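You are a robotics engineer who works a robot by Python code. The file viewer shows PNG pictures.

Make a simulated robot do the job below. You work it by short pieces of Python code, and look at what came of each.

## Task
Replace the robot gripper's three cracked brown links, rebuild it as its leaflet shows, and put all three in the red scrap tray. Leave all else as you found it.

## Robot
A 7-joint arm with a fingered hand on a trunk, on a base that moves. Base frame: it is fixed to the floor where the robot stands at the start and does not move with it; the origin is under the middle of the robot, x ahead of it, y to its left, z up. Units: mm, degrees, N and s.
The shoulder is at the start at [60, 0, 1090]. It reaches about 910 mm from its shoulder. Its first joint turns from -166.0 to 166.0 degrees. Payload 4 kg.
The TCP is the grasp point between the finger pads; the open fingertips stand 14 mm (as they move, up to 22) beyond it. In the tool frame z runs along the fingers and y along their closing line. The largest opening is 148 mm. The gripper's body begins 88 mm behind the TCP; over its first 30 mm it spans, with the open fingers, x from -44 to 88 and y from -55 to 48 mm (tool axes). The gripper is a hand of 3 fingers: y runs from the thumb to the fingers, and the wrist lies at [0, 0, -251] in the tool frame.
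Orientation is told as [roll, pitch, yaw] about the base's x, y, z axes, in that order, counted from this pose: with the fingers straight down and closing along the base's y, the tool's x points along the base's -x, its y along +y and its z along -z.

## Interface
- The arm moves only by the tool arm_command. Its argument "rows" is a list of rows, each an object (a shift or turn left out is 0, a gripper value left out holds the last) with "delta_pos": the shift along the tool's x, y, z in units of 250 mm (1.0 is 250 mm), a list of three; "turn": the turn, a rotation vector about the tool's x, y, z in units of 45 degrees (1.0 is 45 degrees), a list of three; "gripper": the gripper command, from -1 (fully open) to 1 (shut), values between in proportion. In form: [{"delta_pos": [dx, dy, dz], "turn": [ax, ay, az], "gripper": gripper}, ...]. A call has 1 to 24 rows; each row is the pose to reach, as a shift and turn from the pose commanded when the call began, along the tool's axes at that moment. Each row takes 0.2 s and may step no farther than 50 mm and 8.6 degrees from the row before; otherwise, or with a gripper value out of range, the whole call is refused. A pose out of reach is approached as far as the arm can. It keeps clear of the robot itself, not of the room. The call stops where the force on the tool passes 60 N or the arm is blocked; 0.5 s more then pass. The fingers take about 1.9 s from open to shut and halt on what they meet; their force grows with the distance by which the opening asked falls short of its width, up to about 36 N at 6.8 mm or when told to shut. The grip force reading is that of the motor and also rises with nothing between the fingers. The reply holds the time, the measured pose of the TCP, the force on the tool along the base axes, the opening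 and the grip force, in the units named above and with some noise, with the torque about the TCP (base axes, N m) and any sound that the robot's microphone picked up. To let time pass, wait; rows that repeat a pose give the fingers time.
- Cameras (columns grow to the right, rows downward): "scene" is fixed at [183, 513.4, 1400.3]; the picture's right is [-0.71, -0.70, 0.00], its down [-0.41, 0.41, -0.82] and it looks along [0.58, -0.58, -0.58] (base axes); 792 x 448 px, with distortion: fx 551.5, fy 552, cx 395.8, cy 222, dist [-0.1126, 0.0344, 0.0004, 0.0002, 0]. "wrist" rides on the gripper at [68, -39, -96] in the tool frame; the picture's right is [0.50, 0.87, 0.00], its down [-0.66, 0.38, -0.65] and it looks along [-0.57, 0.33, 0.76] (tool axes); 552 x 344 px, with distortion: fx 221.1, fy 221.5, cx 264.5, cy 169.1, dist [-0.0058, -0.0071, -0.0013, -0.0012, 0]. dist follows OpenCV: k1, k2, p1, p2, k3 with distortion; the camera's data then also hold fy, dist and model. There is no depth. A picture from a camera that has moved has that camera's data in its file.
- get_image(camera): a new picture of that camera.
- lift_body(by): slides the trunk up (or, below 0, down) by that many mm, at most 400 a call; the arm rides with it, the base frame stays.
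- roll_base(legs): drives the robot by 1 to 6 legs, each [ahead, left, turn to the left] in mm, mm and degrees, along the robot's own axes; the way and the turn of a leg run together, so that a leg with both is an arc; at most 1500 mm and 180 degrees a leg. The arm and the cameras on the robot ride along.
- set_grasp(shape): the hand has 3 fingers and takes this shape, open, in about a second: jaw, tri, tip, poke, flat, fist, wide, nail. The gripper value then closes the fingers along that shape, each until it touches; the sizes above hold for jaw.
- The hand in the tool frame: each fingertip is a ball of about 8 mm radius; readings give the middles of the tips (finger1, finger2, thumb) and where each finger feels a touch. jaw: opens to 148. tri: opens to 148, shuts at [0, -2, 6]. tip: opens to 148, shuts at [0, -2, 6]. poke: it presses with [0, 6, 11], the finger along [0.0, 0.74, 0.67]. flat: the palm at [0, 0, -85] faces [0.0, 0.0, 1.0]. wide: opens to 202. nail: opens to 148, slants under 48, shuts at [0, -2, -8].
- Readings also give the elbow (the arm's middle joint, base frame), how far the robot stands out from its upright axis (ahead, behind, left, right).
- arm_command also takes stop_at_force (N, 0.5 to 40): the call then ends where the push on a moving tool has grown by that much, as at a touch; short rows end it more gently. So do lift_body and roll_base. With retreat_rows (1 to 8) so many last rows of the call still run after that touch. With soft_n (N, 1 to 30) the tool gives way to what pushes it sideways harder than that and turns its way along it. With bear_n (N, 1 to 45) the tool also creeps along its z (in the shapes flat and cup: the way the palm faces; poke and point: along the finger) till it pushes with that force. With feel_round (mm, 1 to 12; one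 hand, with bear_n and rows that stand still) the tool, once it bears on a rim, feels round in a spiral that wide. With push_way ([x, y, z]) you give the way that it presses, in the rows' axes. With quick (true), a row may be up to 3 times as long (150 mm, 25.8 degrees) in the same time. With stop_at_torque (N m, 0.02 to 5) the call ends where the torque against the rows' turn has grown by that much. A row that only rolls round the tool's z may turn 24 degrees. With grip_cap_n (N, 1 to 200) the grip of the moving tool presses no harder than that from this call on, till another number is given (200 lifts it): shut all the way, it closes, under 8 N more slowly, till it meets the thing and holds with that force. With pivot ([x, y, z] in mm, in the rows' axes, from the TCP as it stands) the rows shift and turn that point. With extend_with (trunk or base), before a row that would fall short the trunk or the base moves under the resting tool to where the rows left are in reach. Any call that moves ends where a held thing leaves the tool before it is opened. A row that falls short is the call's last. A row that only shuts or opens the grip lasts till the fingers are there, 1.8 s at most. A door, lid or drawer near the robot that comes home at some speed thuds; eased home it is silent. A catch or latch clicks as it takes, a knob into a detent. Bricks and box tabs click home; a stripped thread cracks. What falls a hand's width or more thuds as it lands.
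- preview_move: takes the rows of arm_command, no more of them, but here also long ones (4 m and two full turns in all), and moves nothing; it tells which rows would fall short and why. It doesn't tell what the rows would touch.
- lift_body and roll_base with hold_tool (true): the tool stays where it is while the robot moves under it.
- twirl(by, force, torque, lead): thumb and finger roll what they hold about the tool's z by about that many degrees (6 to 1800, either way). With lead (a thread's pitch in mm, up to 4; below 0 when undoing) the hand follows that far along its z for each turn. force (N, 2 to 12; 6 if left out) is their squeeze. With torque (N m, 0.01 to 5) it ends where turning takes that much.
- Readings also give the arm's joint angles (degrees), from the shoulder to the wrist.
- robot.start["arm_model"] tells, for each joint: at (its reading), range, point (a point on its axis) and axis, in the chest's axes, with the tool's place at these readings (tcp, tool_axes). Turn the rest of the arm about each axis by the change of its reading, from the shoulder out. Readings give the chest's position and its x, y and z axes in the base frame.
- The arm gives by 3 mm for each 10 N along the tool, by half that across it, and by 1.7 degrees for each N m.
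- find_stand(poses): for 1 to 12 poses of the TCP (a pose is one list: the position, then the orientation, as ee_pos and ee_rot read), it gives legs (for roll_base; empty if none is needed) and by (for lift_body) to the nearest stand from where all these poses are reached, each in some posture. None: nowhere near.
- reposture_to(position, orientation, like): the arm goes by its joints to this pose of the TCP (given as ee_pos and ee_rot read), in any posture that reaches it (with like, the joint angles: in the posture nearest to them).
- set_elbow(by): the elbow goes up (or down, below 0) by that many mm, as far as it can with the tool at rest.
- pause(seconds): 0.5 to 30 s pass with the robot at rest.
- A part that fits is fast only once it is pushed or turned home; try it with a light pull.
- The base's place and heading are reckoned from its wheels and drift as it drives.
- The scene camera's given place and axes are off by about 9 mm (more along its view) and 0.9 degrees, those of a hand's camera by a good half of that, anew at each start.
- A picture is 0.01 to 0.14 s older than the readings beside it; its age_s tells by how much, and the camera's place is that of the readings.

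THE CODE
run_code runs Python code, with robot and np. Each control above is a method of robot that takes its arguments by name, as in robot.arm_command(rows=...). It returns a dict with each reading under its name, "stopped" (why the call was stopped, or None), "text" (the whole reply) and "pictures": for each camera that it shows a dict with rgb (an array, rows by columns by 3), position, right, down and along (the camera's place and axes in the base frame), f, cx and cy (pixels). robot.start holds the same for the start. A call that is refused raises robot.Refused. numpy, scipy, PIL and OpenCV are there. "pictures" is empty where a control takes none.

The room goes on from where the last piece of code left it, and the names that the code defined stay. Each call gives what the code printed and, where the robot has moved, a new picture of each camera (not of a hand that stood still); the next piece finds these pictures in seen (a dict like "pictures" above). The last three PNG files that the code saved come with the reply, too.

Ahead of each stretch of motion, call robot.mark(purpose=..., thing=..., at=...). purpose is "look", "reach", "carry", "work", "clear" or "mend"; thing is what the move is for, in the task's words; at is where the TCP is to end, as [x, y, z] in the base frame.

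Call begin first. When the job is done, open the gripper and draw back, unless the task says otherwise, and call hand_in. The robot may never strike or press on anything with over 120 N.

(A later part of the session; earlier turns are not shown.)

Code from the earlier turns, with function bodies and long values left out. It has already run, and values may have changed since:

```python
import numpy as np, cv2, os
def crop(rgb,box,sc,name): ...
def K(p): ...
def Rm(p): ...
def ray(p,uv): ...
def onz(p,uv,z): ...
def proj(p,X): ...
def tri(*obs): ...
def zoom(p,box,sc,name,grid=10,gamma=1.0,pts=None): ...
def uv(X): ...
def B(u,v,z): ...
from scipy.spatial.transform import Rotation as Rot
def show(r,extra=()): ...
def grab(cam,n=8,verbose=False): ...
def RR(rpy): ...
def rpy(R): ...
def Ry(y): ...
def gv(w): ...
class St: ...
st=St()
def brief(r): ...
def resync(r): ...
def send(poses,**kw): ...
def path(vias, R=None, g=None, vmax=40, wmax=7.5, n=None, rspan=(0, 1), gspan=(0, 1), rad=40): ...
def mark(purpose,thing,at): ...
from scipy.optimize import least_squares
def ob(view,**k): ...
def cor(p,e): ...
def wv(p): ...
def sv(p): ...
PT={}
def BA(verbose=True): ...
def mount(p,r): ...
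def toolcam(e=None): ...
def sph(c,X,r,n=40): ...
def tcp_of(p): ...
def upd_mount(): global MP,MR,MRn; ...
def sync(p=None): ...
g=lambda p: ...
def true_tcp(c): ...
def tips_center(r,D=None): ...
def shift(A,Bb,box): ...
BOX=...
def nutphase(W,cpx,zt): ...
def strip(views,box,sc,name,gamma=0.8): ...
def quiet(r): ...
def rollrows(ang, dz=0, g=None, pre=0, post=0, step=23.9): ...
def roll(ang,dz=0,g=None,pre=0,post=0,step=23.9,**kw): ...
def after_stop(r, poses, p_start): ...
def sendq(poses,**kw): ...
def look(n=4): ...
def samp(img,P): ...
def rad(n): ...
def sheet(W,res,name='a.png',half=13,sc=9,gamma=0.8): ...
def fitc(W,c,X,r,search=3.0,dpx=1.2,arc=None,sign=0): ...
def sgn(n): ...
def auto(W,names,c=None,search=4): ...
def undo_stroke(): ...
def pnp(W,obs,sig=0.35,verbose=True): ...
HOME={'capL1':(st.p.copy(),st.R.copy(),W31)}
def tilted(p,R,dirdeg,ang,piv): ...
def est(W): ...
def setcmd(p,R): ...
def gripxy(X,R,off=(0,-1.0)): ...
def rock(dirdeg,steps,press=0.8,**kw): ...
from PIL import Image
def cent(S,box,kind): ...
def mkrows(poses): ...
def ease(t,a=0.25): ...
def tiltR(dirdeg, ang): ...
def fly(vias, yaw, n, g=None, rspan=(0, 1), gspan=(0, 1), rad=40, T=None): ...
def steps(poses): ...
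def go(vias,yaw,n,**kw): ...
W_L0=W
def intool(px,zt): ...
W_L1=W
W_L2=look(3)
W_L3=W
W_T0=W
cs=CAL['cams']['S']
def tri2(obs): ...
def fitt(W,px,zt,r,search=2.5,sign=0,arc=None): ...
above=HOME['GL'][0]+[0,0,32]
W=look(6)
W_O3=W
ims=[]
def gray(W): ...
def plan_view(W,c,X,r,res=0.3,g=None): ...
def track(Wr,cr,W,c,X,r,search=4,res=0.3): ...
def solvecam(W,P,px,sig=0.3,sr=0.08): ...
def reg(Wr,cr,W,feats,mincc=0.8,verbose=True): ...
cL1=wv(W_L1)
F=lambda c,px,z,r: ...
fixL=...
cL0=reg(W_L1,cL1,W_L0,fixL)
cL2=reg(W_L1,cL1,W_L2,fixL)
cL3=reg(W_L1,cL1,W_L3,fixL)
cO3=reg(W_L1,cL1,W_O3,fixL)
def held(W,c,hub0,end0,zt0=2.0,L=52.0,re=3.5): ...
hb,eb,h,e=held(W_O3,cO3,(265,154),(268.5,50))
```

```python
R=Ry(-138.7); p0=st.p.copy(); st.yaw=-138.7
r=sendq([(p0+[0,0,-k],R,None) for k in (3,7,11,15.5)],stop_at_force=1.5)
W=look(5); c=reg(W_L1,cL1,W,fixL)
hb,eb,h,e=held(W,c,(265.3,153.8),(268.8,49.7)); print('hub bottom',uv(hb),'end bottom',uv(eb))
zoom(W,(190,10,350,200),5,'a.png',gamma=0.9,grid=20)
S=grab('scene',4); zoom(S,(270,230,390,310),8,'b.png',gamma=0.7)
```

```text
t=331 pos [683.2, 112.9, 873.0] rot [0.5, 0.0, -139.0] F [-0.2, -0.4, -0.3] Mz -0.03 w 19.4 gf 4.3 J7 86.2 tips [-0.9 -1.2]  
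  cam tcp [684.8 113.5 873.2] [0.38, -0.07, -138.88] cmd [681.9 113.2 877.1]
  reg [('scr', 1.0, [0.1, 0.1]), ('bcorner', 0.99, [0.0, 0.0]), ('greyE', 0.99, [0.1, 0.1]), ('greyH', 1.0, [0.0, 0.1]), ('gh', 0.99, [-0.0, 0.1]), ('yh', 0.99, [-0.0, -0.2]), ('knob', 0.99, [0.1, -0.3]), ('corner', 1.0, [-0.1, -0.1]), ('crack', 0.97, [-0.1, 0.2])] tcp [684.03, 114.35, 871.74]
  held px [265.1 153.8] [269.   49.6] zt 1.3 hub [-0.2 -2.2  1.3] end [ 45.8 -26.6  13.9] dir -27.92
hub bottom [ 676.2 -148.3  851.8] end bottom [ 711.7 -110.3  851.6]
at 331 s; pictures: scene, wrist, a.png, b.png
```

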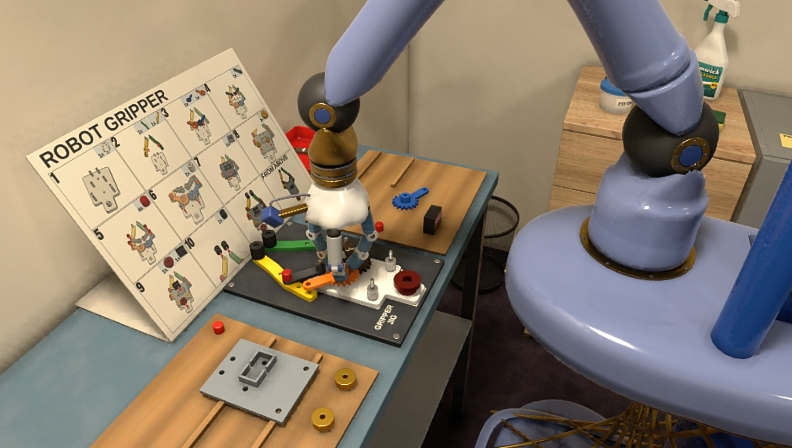

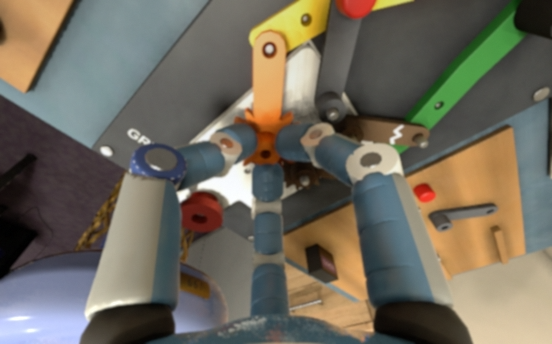

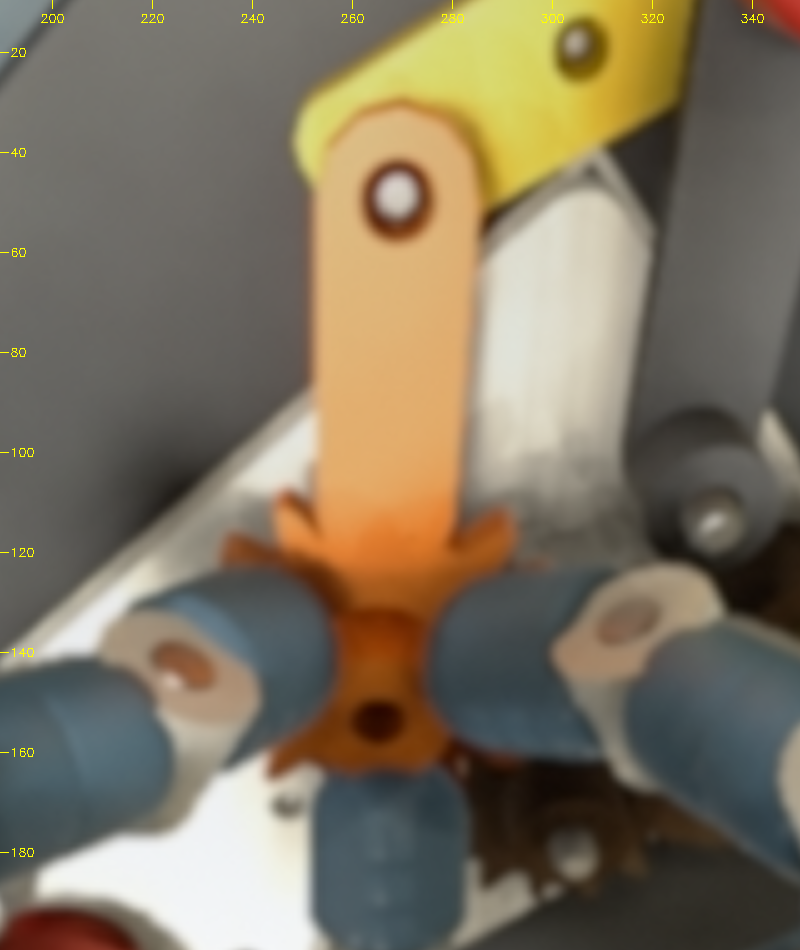

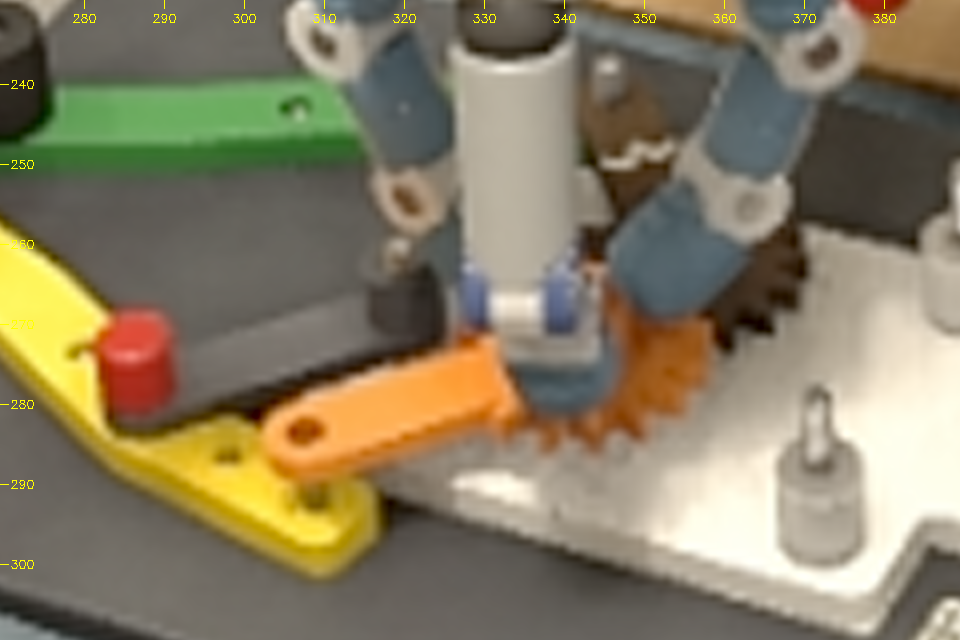

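```python
p1=st.p.copy()
mark('work','orange gear link',p1+[0,0,-14])
r=sendq([(p1+[0,0,-k],st.R,None) for k in (4,8,11,13,15,17)],stop_at_force=6)
print(r['fingertips'],r.get('touch'))
W=look(5); c=reg(W_L1,cL1,W,fixL)
zoom(W,(190,10,350,200),5,'a.png',gamma=0.9,grid=20)
S=grab('scene',4); zoom(S,(270,230,390,310),8,'b.png',gamma=0.7)
```

```text
t=333 pos [683.6, 114.0, 858.3] rot [0.4, 0.1, -139.0] F [-0.1, -0.2, 5.5] Mz 0.02 w 19.4 gf 4.7 J7 85.8 tips [-0.9 -1.2]  
[[11.5, 6.4, 4.7], [-12.8, 7.2, 3.8], [-0.1, -15.8, 5.1]] [[7.0, 1.4, 3.6], [-7.8, 1.6, 3.3], [0.4, -9.8, 5.5]]
  cam tcp [684.2 114.9 858.5] [0.52, 0.11, -138.93] cmd [681.9 113.2 860.1]
  reg [('scr', 1.0, [-0.1, -0.0]), ('bcorner', 0.99, [-0.0, -0.0]), ('greyE', 0.99, [-0.1, -0.0]), ('greyH', 0.99, [0.2, -0.1]), ('gh', 0.99, [0.1, -0.2]), ('yh', 0.99, [0.0, 0.2]), ('knob', 0.97, [-0.2, -0.0]), ('corner', 1.0, [0.2, 0.1]), ('crack', 0.97, [-0.1, -0.1])] tcp [684.02, 114.82, 857.3]
at 333 s; pictures: scene, wrist, a.png, b.png
```

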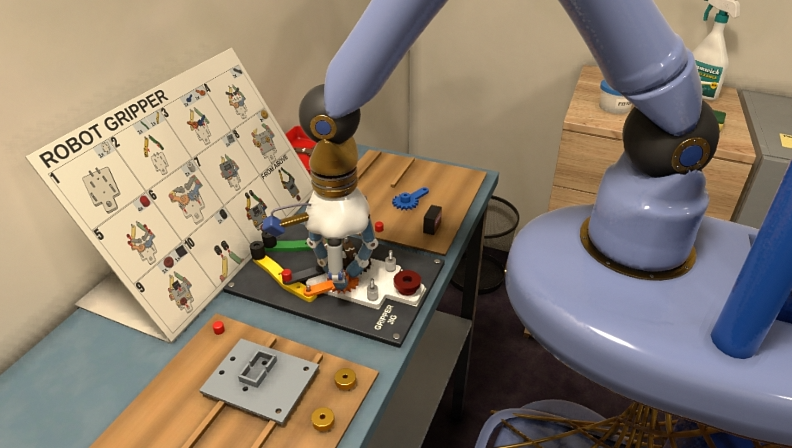

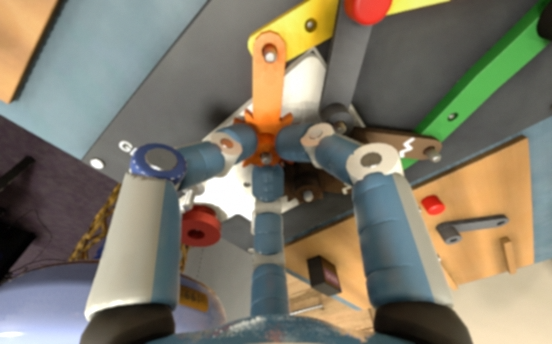

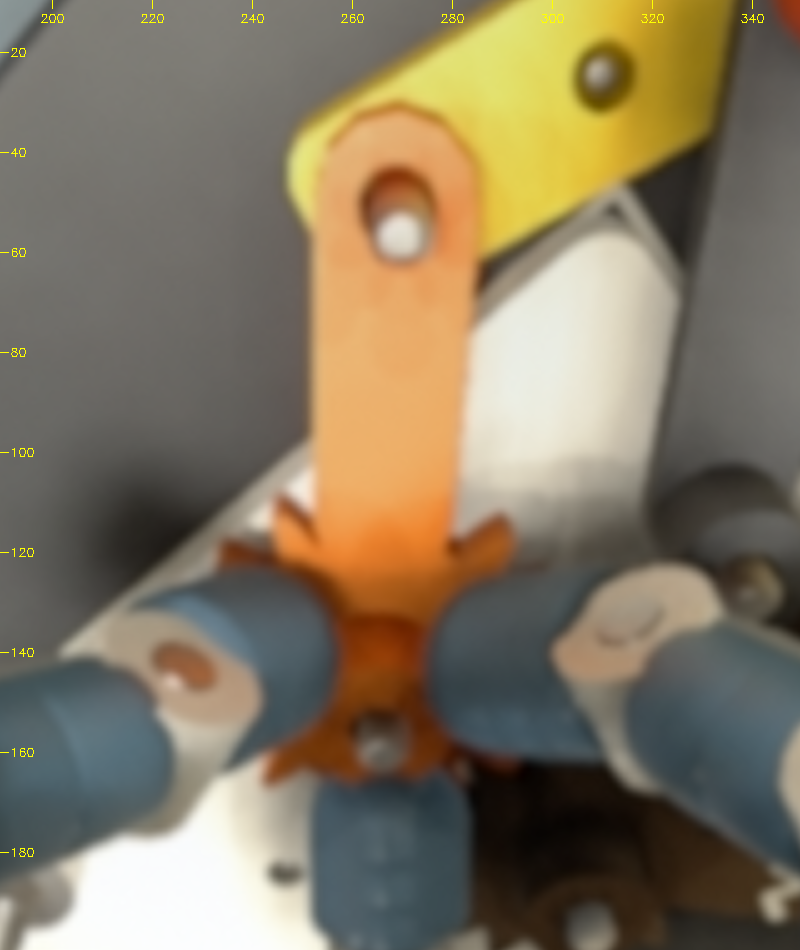

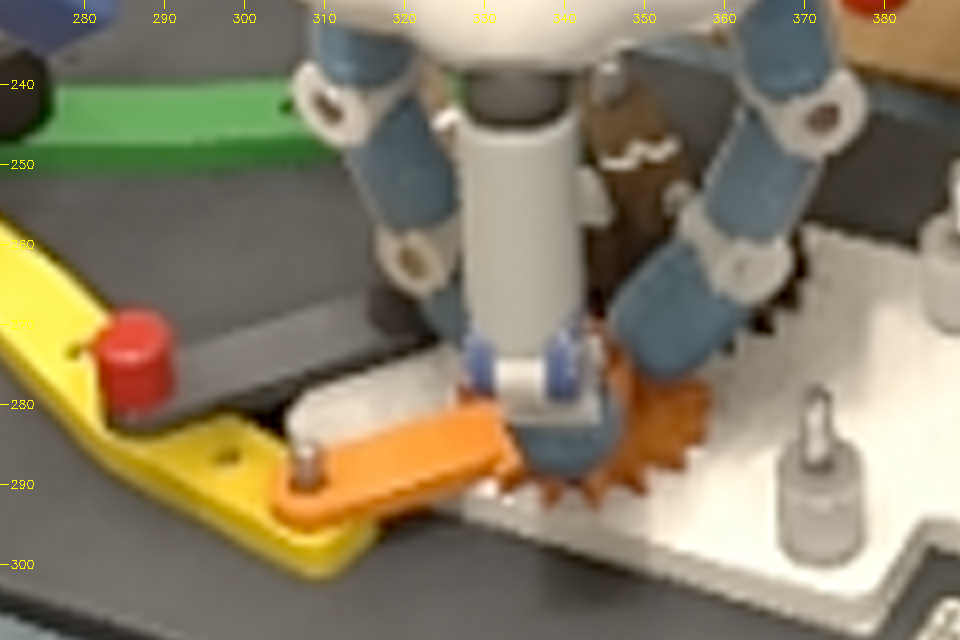

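```python
p0=st.p.copy()
mark('clear','orange gear link',p0+[0,0,26])
r=sendq([(p0+[0,0,1],st.R,gv(23)),(p0+[0,0,1.5],st.R,gv(27)),(p0+[0,0,4],st.R,gv(27))])
R=Ry(-223); GRp=B(676.9,-192.4,857.4); tgt=np.r_[gripxy(GRp,R),884.0]
mark('reach','right brown gear link',np.r_[tgt[:2],859])
r=go([p0+[0,0,30],tgt+[0,0,4],tgt],-223,12,rad=12,rspan=(0.25,1.0))
W=look(6); W_R0=W; S=grab('scene',4)
zoom(W,(60,0,552,280),3,'a.png',gamma=0.8,grid=20); zoom(S,(270,230,390,310),8,'b.png',gamma=0.7)
```

```text
t=334 pos [683.9, 112.7, 860.9] rot [0.5, 0.0, -139.0] F [0.3, 0.4, -0.8] Mz -0.01 w 26.5 gf 0.1 J7 85.8 tips [ 0.8 -1.3]  
  steps 7.4 12.5
  t=337 pos [703.1, 74.4, 881.0] rot [-0.1, 0.4, 136.7] F [0.3, 0.6, -0.9] Mz 0.01 w 26.7 gf 0.0 J7 150.0 tips [0.8 0.3]  
  cam tcp [702.2  75.1 881.4] [-0.1, 0.44, 136.63] cmd [699.   74.4 884. ]
at 337 s; pictures: scene, wrist, a.png, b.png
```

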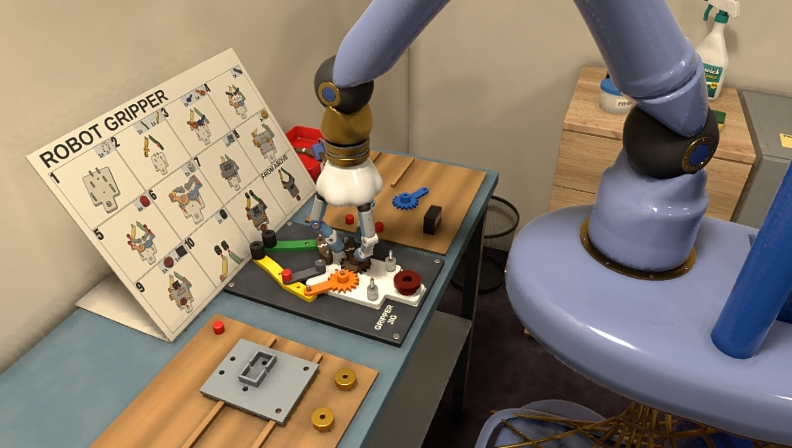

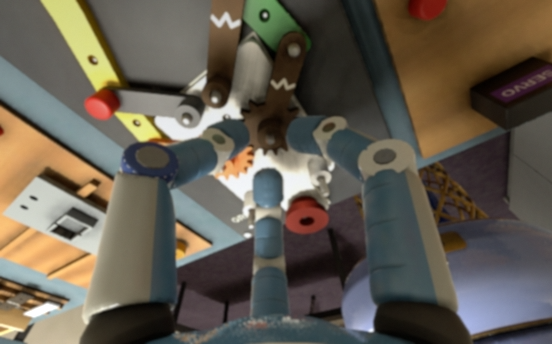

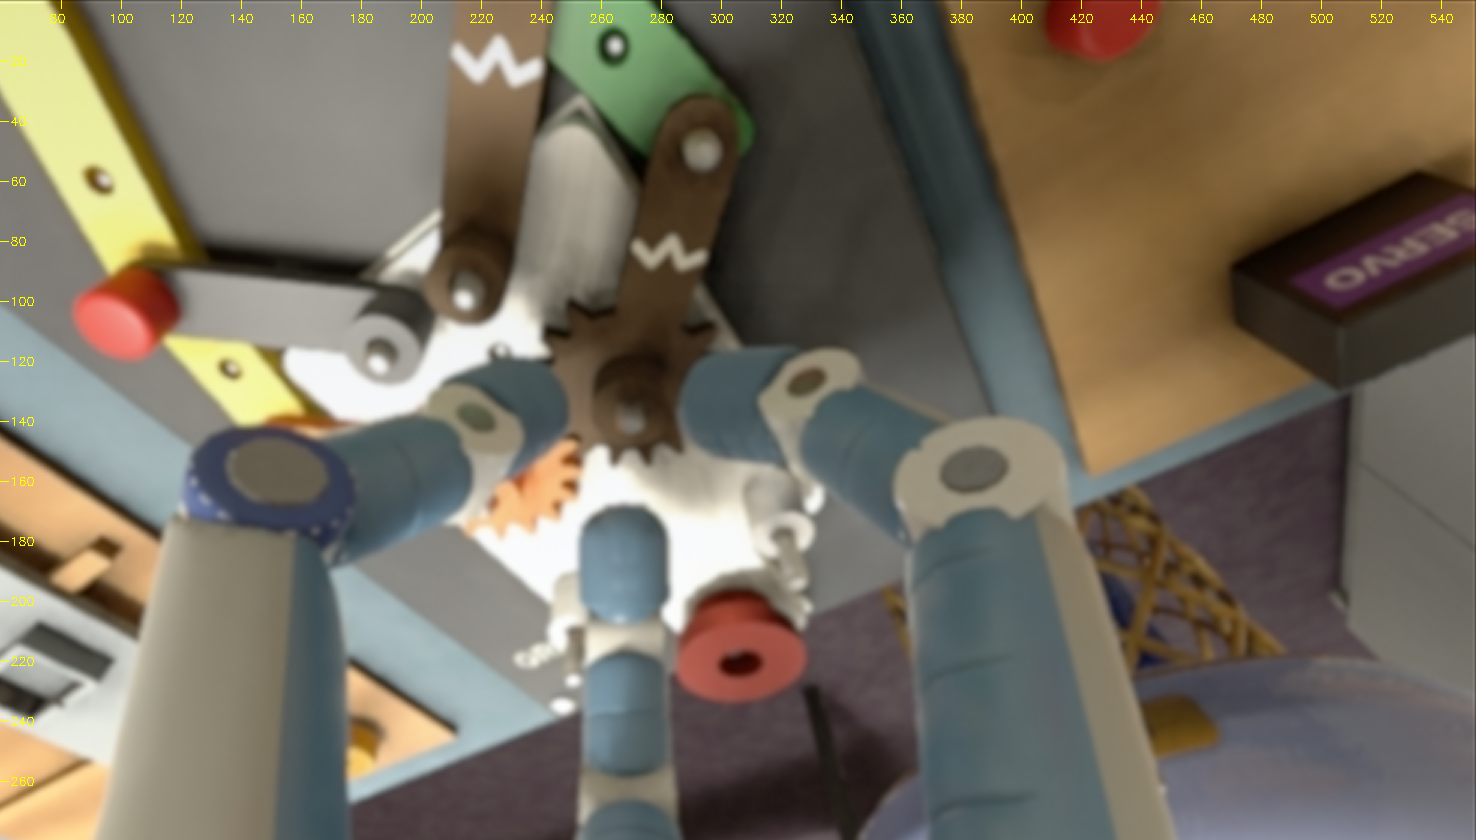

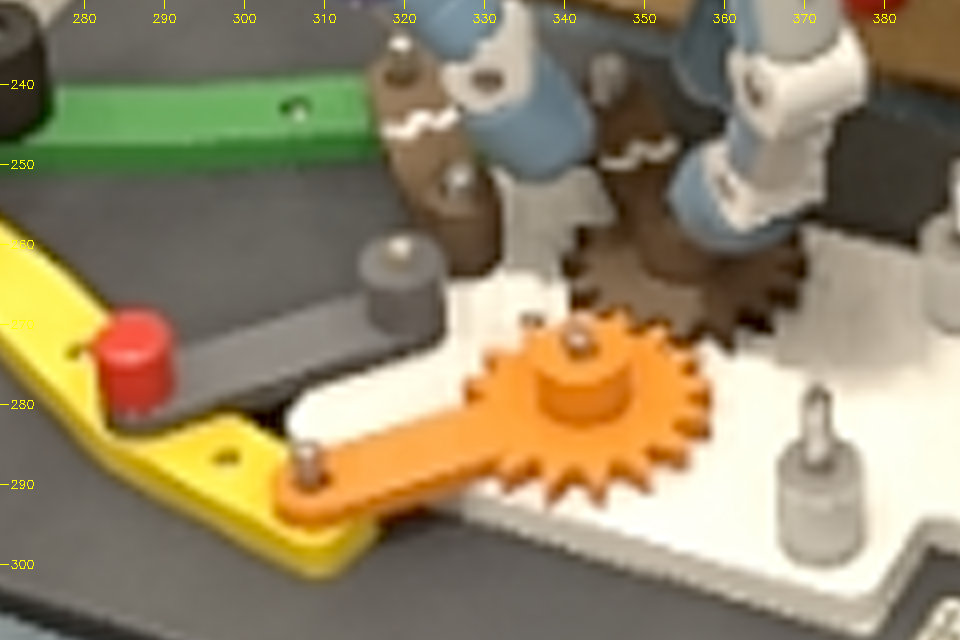

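```python
cR0=wv(W)
q,h,ring=fitt(W,(270.3,136),23.8,9.0); print(q,h,intool((270,139),20.6))
zoom(W,(235,105,305,165),10,'a.png',gamma=0.5,pts=list(ring[::4]))
print(uv(onz(cR0,(270,139),860.5)),uv(onz(cR0,(293.5,50),853)),uv(onz(cR0,(214.5,98.5),860.5)),uv(onz(cR0,(185.5,119.5),860.5)))
```

```text
[271.1 140.3] [-3.   4.4 23.8] [-0.7  2.  20.6]
[ 677.  -193.7  860.5] [ 711.9 -233.1  853. ] [ 718.4 -183.3  860.5] [ 719.  -159.4  860.5]
at 337 s; pictures: a.png
```

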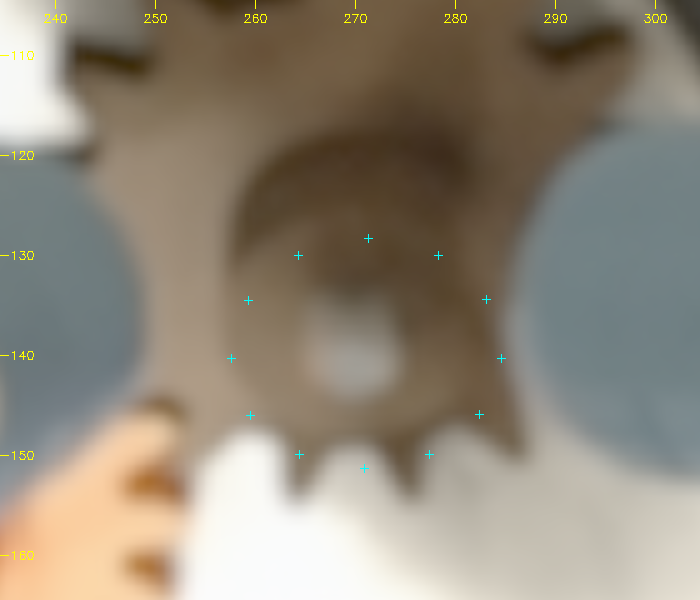

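```python
d=st.R@np.array([-0.7,3.1,0]); d[2]=0
tgt=st.p+d+[0,0,-21.3]
r=sendq(path([tgt+[0,0,10],tgt],n=4,rad=8),stop_at_force=1.5)
W=look(5); W_R1=W
fixR={'yh':F(cR0,(93,59.5),838.8,6),'yh2':F(cR0,(136.5,122.5),838.8,5),'capL2':F(cR0,(99,108),857.7,9),'gh':F(cR0,(264,15),838.8,6),'crack':F(cR0,(225,21),844.8,7),'corner':F(cR0,(253,37),838.8,6),'knob':F(cR0,(306,220),859,12),'bcorner':F(cR0,(423,157),826,10),'servo':F(cR0,(506,104),860,8),'hL':F(cR0,(186,118),857.6,8),'hR':F(cR0,(215,96),857.6,8)}
cR1=reg(W_R0,cR0,W,fixR)
p,R=true_tcp(cR1); GRpin=onz(cR0,(270,139.3),860.5); print(R.T@(GRpin-p),r.get('touch'))
zoom(W,(190,10,350,200),5,'a.png',gamma=0.5,grid=20,pts=proj(cR1,[GRpin]))
```

```text
t=339 pos [698.3, 73.0, 859.4] rot [-0.2, 0.4, 136.9] F [0.4, -0.2, -0.2] Mz 0.03 w 26.7 gf 0.0 J7 149.6 tips [0.8 0.3]  
  cam tcp [698.7  73.5 859.4] [-0.06, 0.45, 136.83] cmd [696.4  72.7 862.7]
  reg [('yh', 1.0, [0.3, -0.1]), ('yh2', 0.99, [0.2, -0.0]), ('capL2', 0.92, [-0.9, -0.1]), ('gh', 0.99, [-0.1, 0.2]), ('crack', 0.99, [0.1, -0.1]), ('corner', 0.98, [0.1, 0.0]), ('knob', 1.0, [-0.1, 0.0]), ('bcorner', 0.87, [-0.8, -0.3]), ('servo', 0.93, [0.3, 0.1]), ('hR', 0.91, [-0.2, 0.1])] tcp [699.84, 73.78, 861.12]
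[-0.1 -0.4  0.6] None
at 339 s; pictures: scene, wrist, a.png
```

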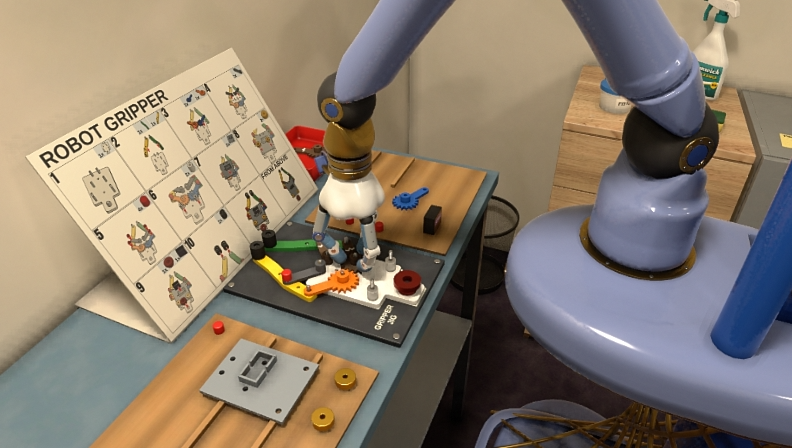

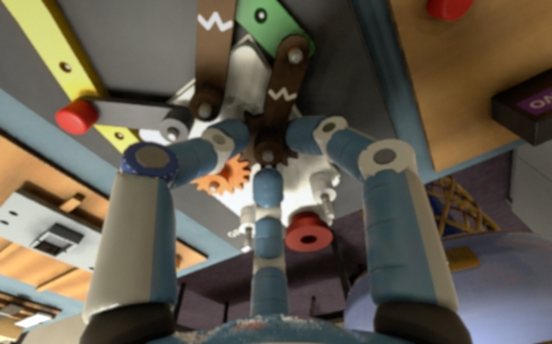

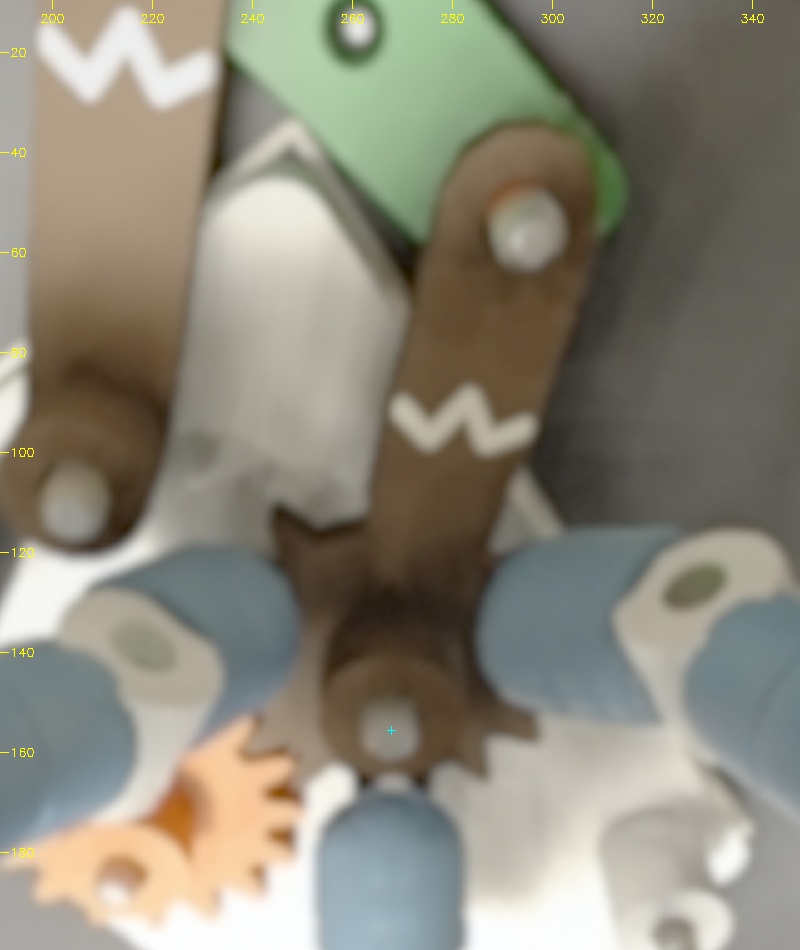

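```python
S_a=grab('scene',6)
p0=st.p+st.R@np.array([0.1,0.8,0])+[0,0,-1.2]
r=sendq([(p0,st.R,gv(22)),(p0,st.R,1.0),(p0,st.R,1.0)],grip_cap_n=4.5)
print(r.get('touch'),r['fingertips'])
HOME['GR']=(st.p.copy(),st.R.copy()); W_R2=look(3)
mark('carry','right brown gear link',B(920,-452,848))
r=sendq([(p0+[0,0,k],st.R,None) for k in (1.5,4,7,8)],stop_at_force=3)
W=look(3); S=grab('scene',6)
BOX['orange']=(305,278,358,296); BOX['green2']=(275,236,312,252)
print({k:shift(S_a,S,BOX[k]) for k in ('orange','green2','padR','knob')})
zoom(W,(190,10,350,200),5,'a.png',gamma=0.6,grid=20); zoom(S,(240,200,420,320),6,'b.png',gamma=0.7)
```

```text
t=340 pos [699.1, 73.0, 860.0] rot [-0.3, 0.4, 136.9] F [0.43, 0.25, 2.33] Mz 0.01 w 13.5 gf 4.2 J7 149.3 tips [ 0.1 -0.7]  
[[8.0, 3.7, 8.3], [-8.9, 3.0, 5.5], [-1.0, -11.3, 7.6]] [[11.8, 6.5, 6.2], [-11.1, 7.2, 5.8], [0.7, -14.4, 6.1]]
  cam tcp [698.9  72.9 857.9] [-0.22, 0.4, 136.9] cmd [695.9  72.  861.5]
  t=341 pos [698.6, 72.7, 866.5] rot [-0.3, 0.4, 136.8] F [0.5, -1.0, -0.4] Mz -0.02 w 13.1 gf 3.9 J7 149.8 tips [-0.5 -1.4]  
  cam tcp [698.4  72.4 865.6] [-0.26, 0.43, 136.85] cmd [695.9  72.  869.5]
{'orange': [-0.02, -0.01, 1.0], 'green2': [0.16, -0.17, 1.0], 'padR': [0.1, -0.2, 1.0], 'knob': [0.02, 0.01, 1.0]}
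at 341 s; pictures: scene, wrist, a.png, b.png
```

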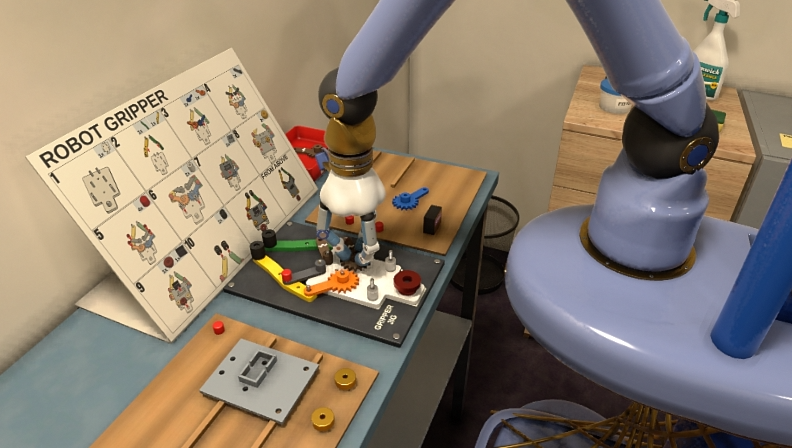

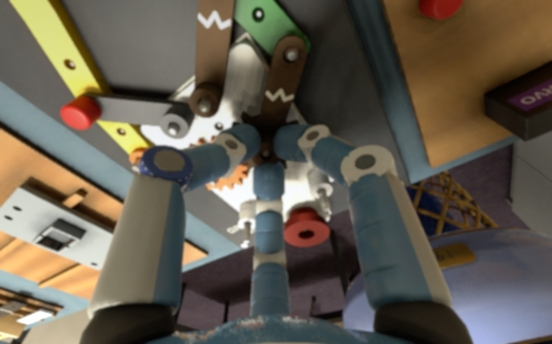

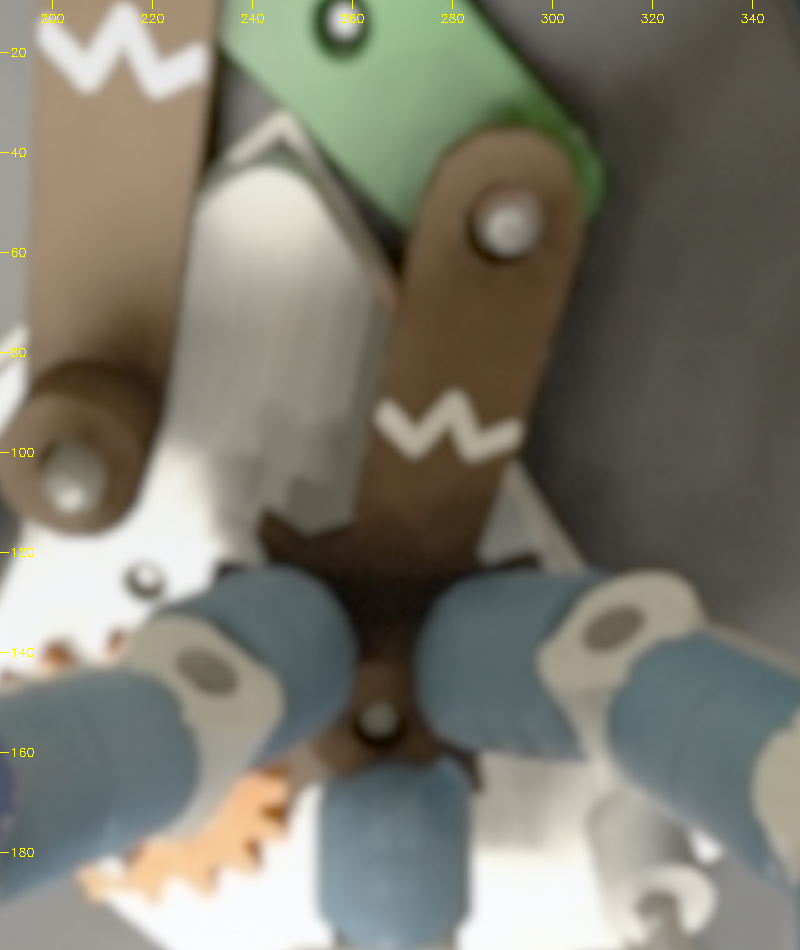

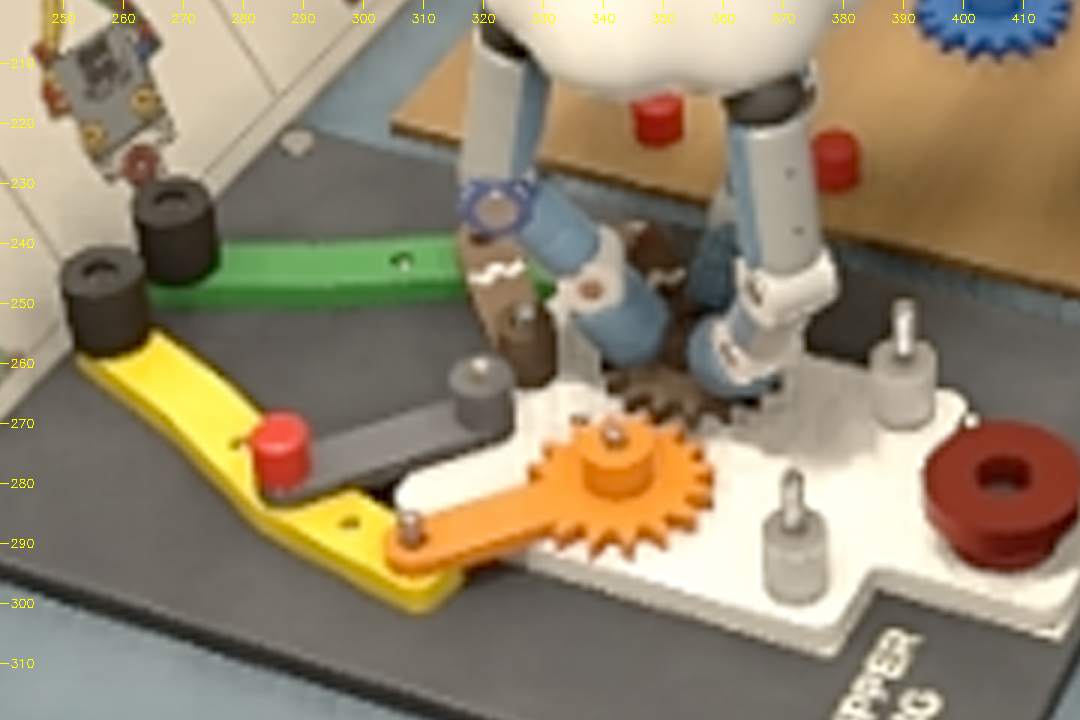

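```python
r=sendq([(p0+[0,0,k],st.R,None) for k in (11,16,22,28,32)],stop_at_force=3)
W=look(5); W_R3=W; S=grab('scene',4)
print({k:shift(S_a,S,BOX[k]) for k in ('orange','green2','padR','knob')})
zoom(W,(190,10,350,200),5,'a.png',gamma=0.6,grid=20)
cT=wv(W_T0)
print('leaflet corner',uv(tri2([(cT,(18,167)),(cs,(317.5,189.5))])),uv(onz(cs,(317.5,189.5),822)))
for px in ((231.5,48),(260,96),(285,136)):
    d=ray(cs,px); o=np.array(cs['position']); 
    # leaflet plane: u=843+(z-822)*162/268
    f=lambda t: uv(o+t*d)[0]-843-((o+t*d)[2]-822)*162/268
    t=f(0)/(f(0)-f(1)); print(uv(o+t*d))
```

```text
t=342 pos [697.6, 72.9, 890.8] rot [-0.3, 0.3, 136.9] F [0.1, -0.1, 0.4] Mz -0.01 w 11.3 gf 4.3 J7 151.9 tips [-0.8 -1.2]  
  cam tcp [698.4  73.3 890.7] [-0.29, 0.36, 136.81] cmd [695.9  72.  893.5]
{'orange': [-0.02, 0.01, 1.0], 'green2': [0.16, -0.19, 1.0], 'padR': [0.11, -0.17, 1.0], 'knob': [-0.04, 0.03, 1.0]}
leaflet corner [ 823.6 -325.8  859.4] [ 847.7 -385.1  822. ]
[ 999.8 -389.1 1081.4]
[ 949.9 -385.1  998.9]
[ 906.1 -384.3  926.3]
at 342 s; pictures: scene, wrist, a.png
```

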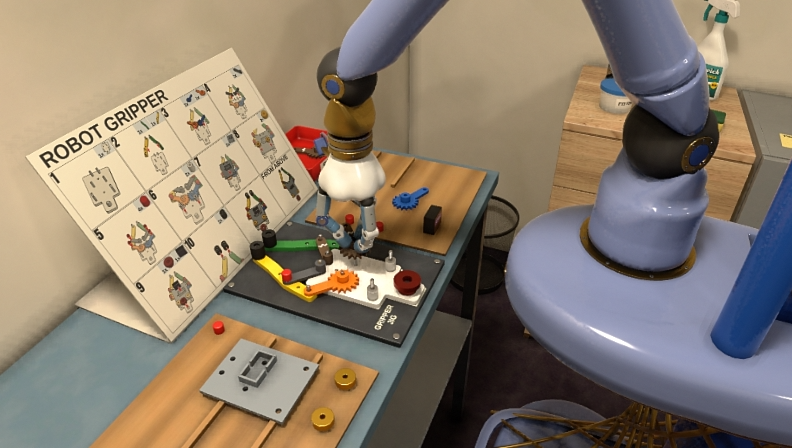

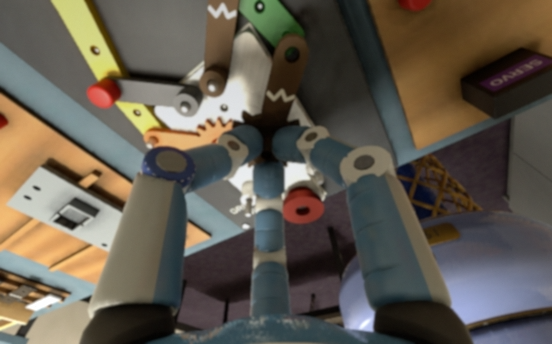

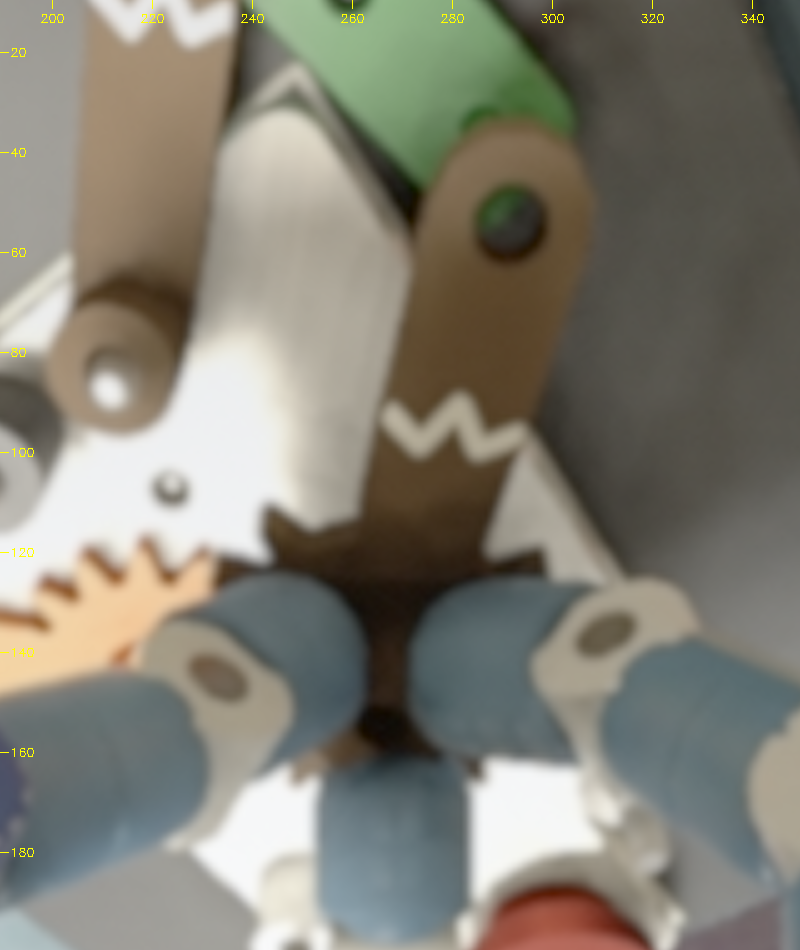

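```python
tg=B(919,-459,852)
r=go([st.p+[0,0,25],B(790,-440,925),tg+[0,0,66],tg+[0,0,30]],-198,17,T=tiltR(0,3),rspan=(0.15,0.9),rad=35)
W=look(3); S=grab('scene',3); c=wv(W)
zoom(W,(60,0,480,260),3,'a.png',gamma=0.8,grid=50,pts=proj(c,[np.r_[est(W)[0][:2],830]])); zoom(S,(260,90,390,190),8,'b.png')
print(uv(est(W)[0]))
```

```text
steps 34.8 2.6
  t=346 pos [1026.0, -81.4, 880.2] rot [-1.7, 2.7, 162.0] F [-0.4, 0.2, -0.2] Mz -0.02 w 11.4 gf 4.0 J7 107.9 tips [-0.5 -1.1]  
  cam tcp [1028.   -81.1  880.6] [-1.83, 2.69, 162.01] cmd [1024.   -81.3  882. ]
[ 921.8 -460.1  880.4]
at 346 s; pictures: scene, wrist, a.png, b.png
```

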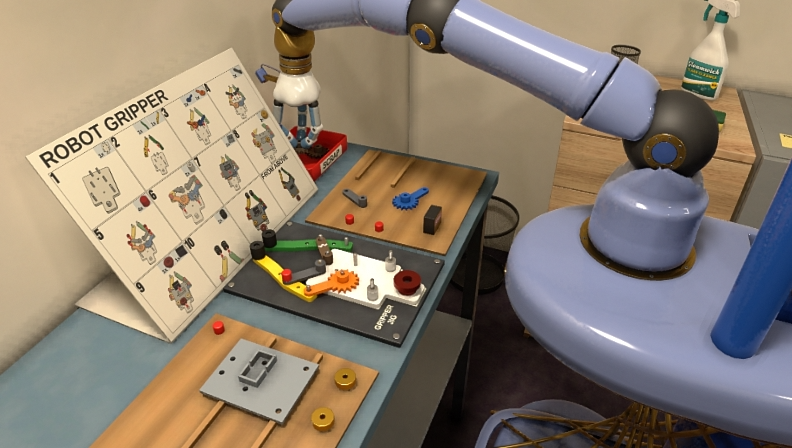

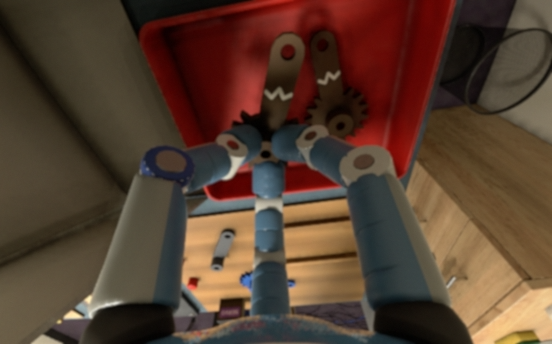

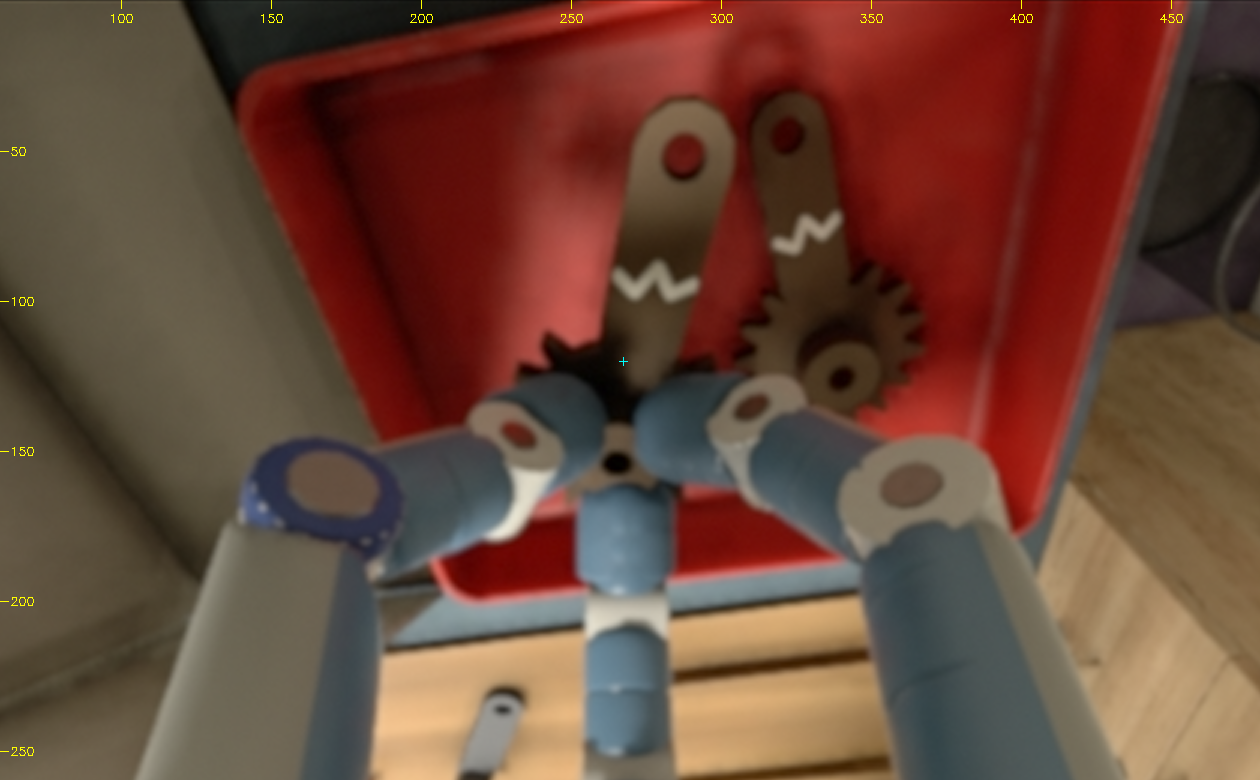

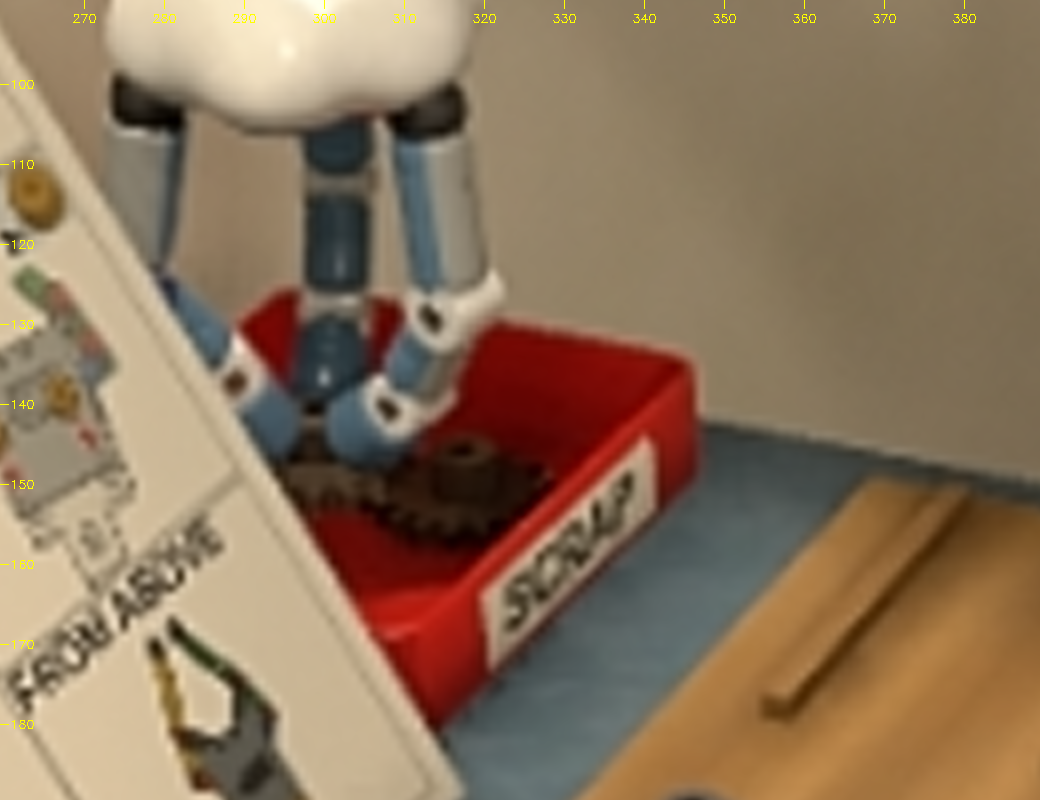

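```python
tg=B(918,-458,852)
r=sendq(path([tg],n=3))
r=sendq([(tg+[0,0,-k],st.R,None) for k in (2,4.5,7)],stop_at_force=1.5)
p0=st.p.copy()
mark('clear','right brown gear link',p0+[0,0,45])
r=sendq([(p0+[0,0,1],st.R,gv(16)),(p0+[0,0,1],st.R,gv(21)),(p0+[0,0,1],st.R,gv(26)),(p0+[0,0,3],st.R,gv(27)),(p0+[0,0,12],st.R,gv(27))])
W=look(2); zoom(W,(60,0,480,260),3,'a.png',gamma=0.7,grid=50)
yb=-223-(-49.6+111.4)
R=Ry(yb); tgt=np.r_[gripxy(PT['blue'],R),869.0]
ps=fly([st.p+[0,0,52],B(800,-445,905),tgt+[0,0,34],tgt],yb,15,rad=30,rspan=(0.3,0.9)); print(steps(ps),robot.preview_move(rows=mkrows(ps))['text'])
```

```text
t=347 pos [1024.3, -80.0, 850.5] rot [-1.7, 2.7, 162.0] F [0.3, -0.6, -0.2] Mz -0.02 w 11.0 gf 4.5 J7 107.5 tips [ 0.2 -0.7]  
  t=349 pos [1025.2, -80.5, 845.8] rot [-1.7, 2.8, 162.0] F [-0.3, -0.2, 0.4] Mz 0.01 w 11.6 gf 4.6 J7 107.5 tips [ 0.8 -1. ]  stopped in row 3: the force on the tool changed by as much as was asked; the commanded pose now lies on the ro
  t=351 pos [1024.0, -79.2, 856.4] rot [-1.7, 2.8, 162.0] F [0.0, 0.6, -0.7] Mz 0.01 w 25.9 gf 0.0 J7 107.5 tips [ 0.6 -1.3]  
  cam tcp [1023.9  -78.9  856.1] [-1.83, 2.75, 161.98] cmd [1022.7  -80.8  857.8]
(np.float64(28.663481886102584), np.float64(12.866905210633394)) every row is in reach
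fingertips at the last pose, as now bent (base frame): [[759.0, -131.0, 862.0], [769.0, -96.0, 862.0], [795.0, -122.0, 862.0]]
at 351 s; pictures: scene, wrist, a.png
```

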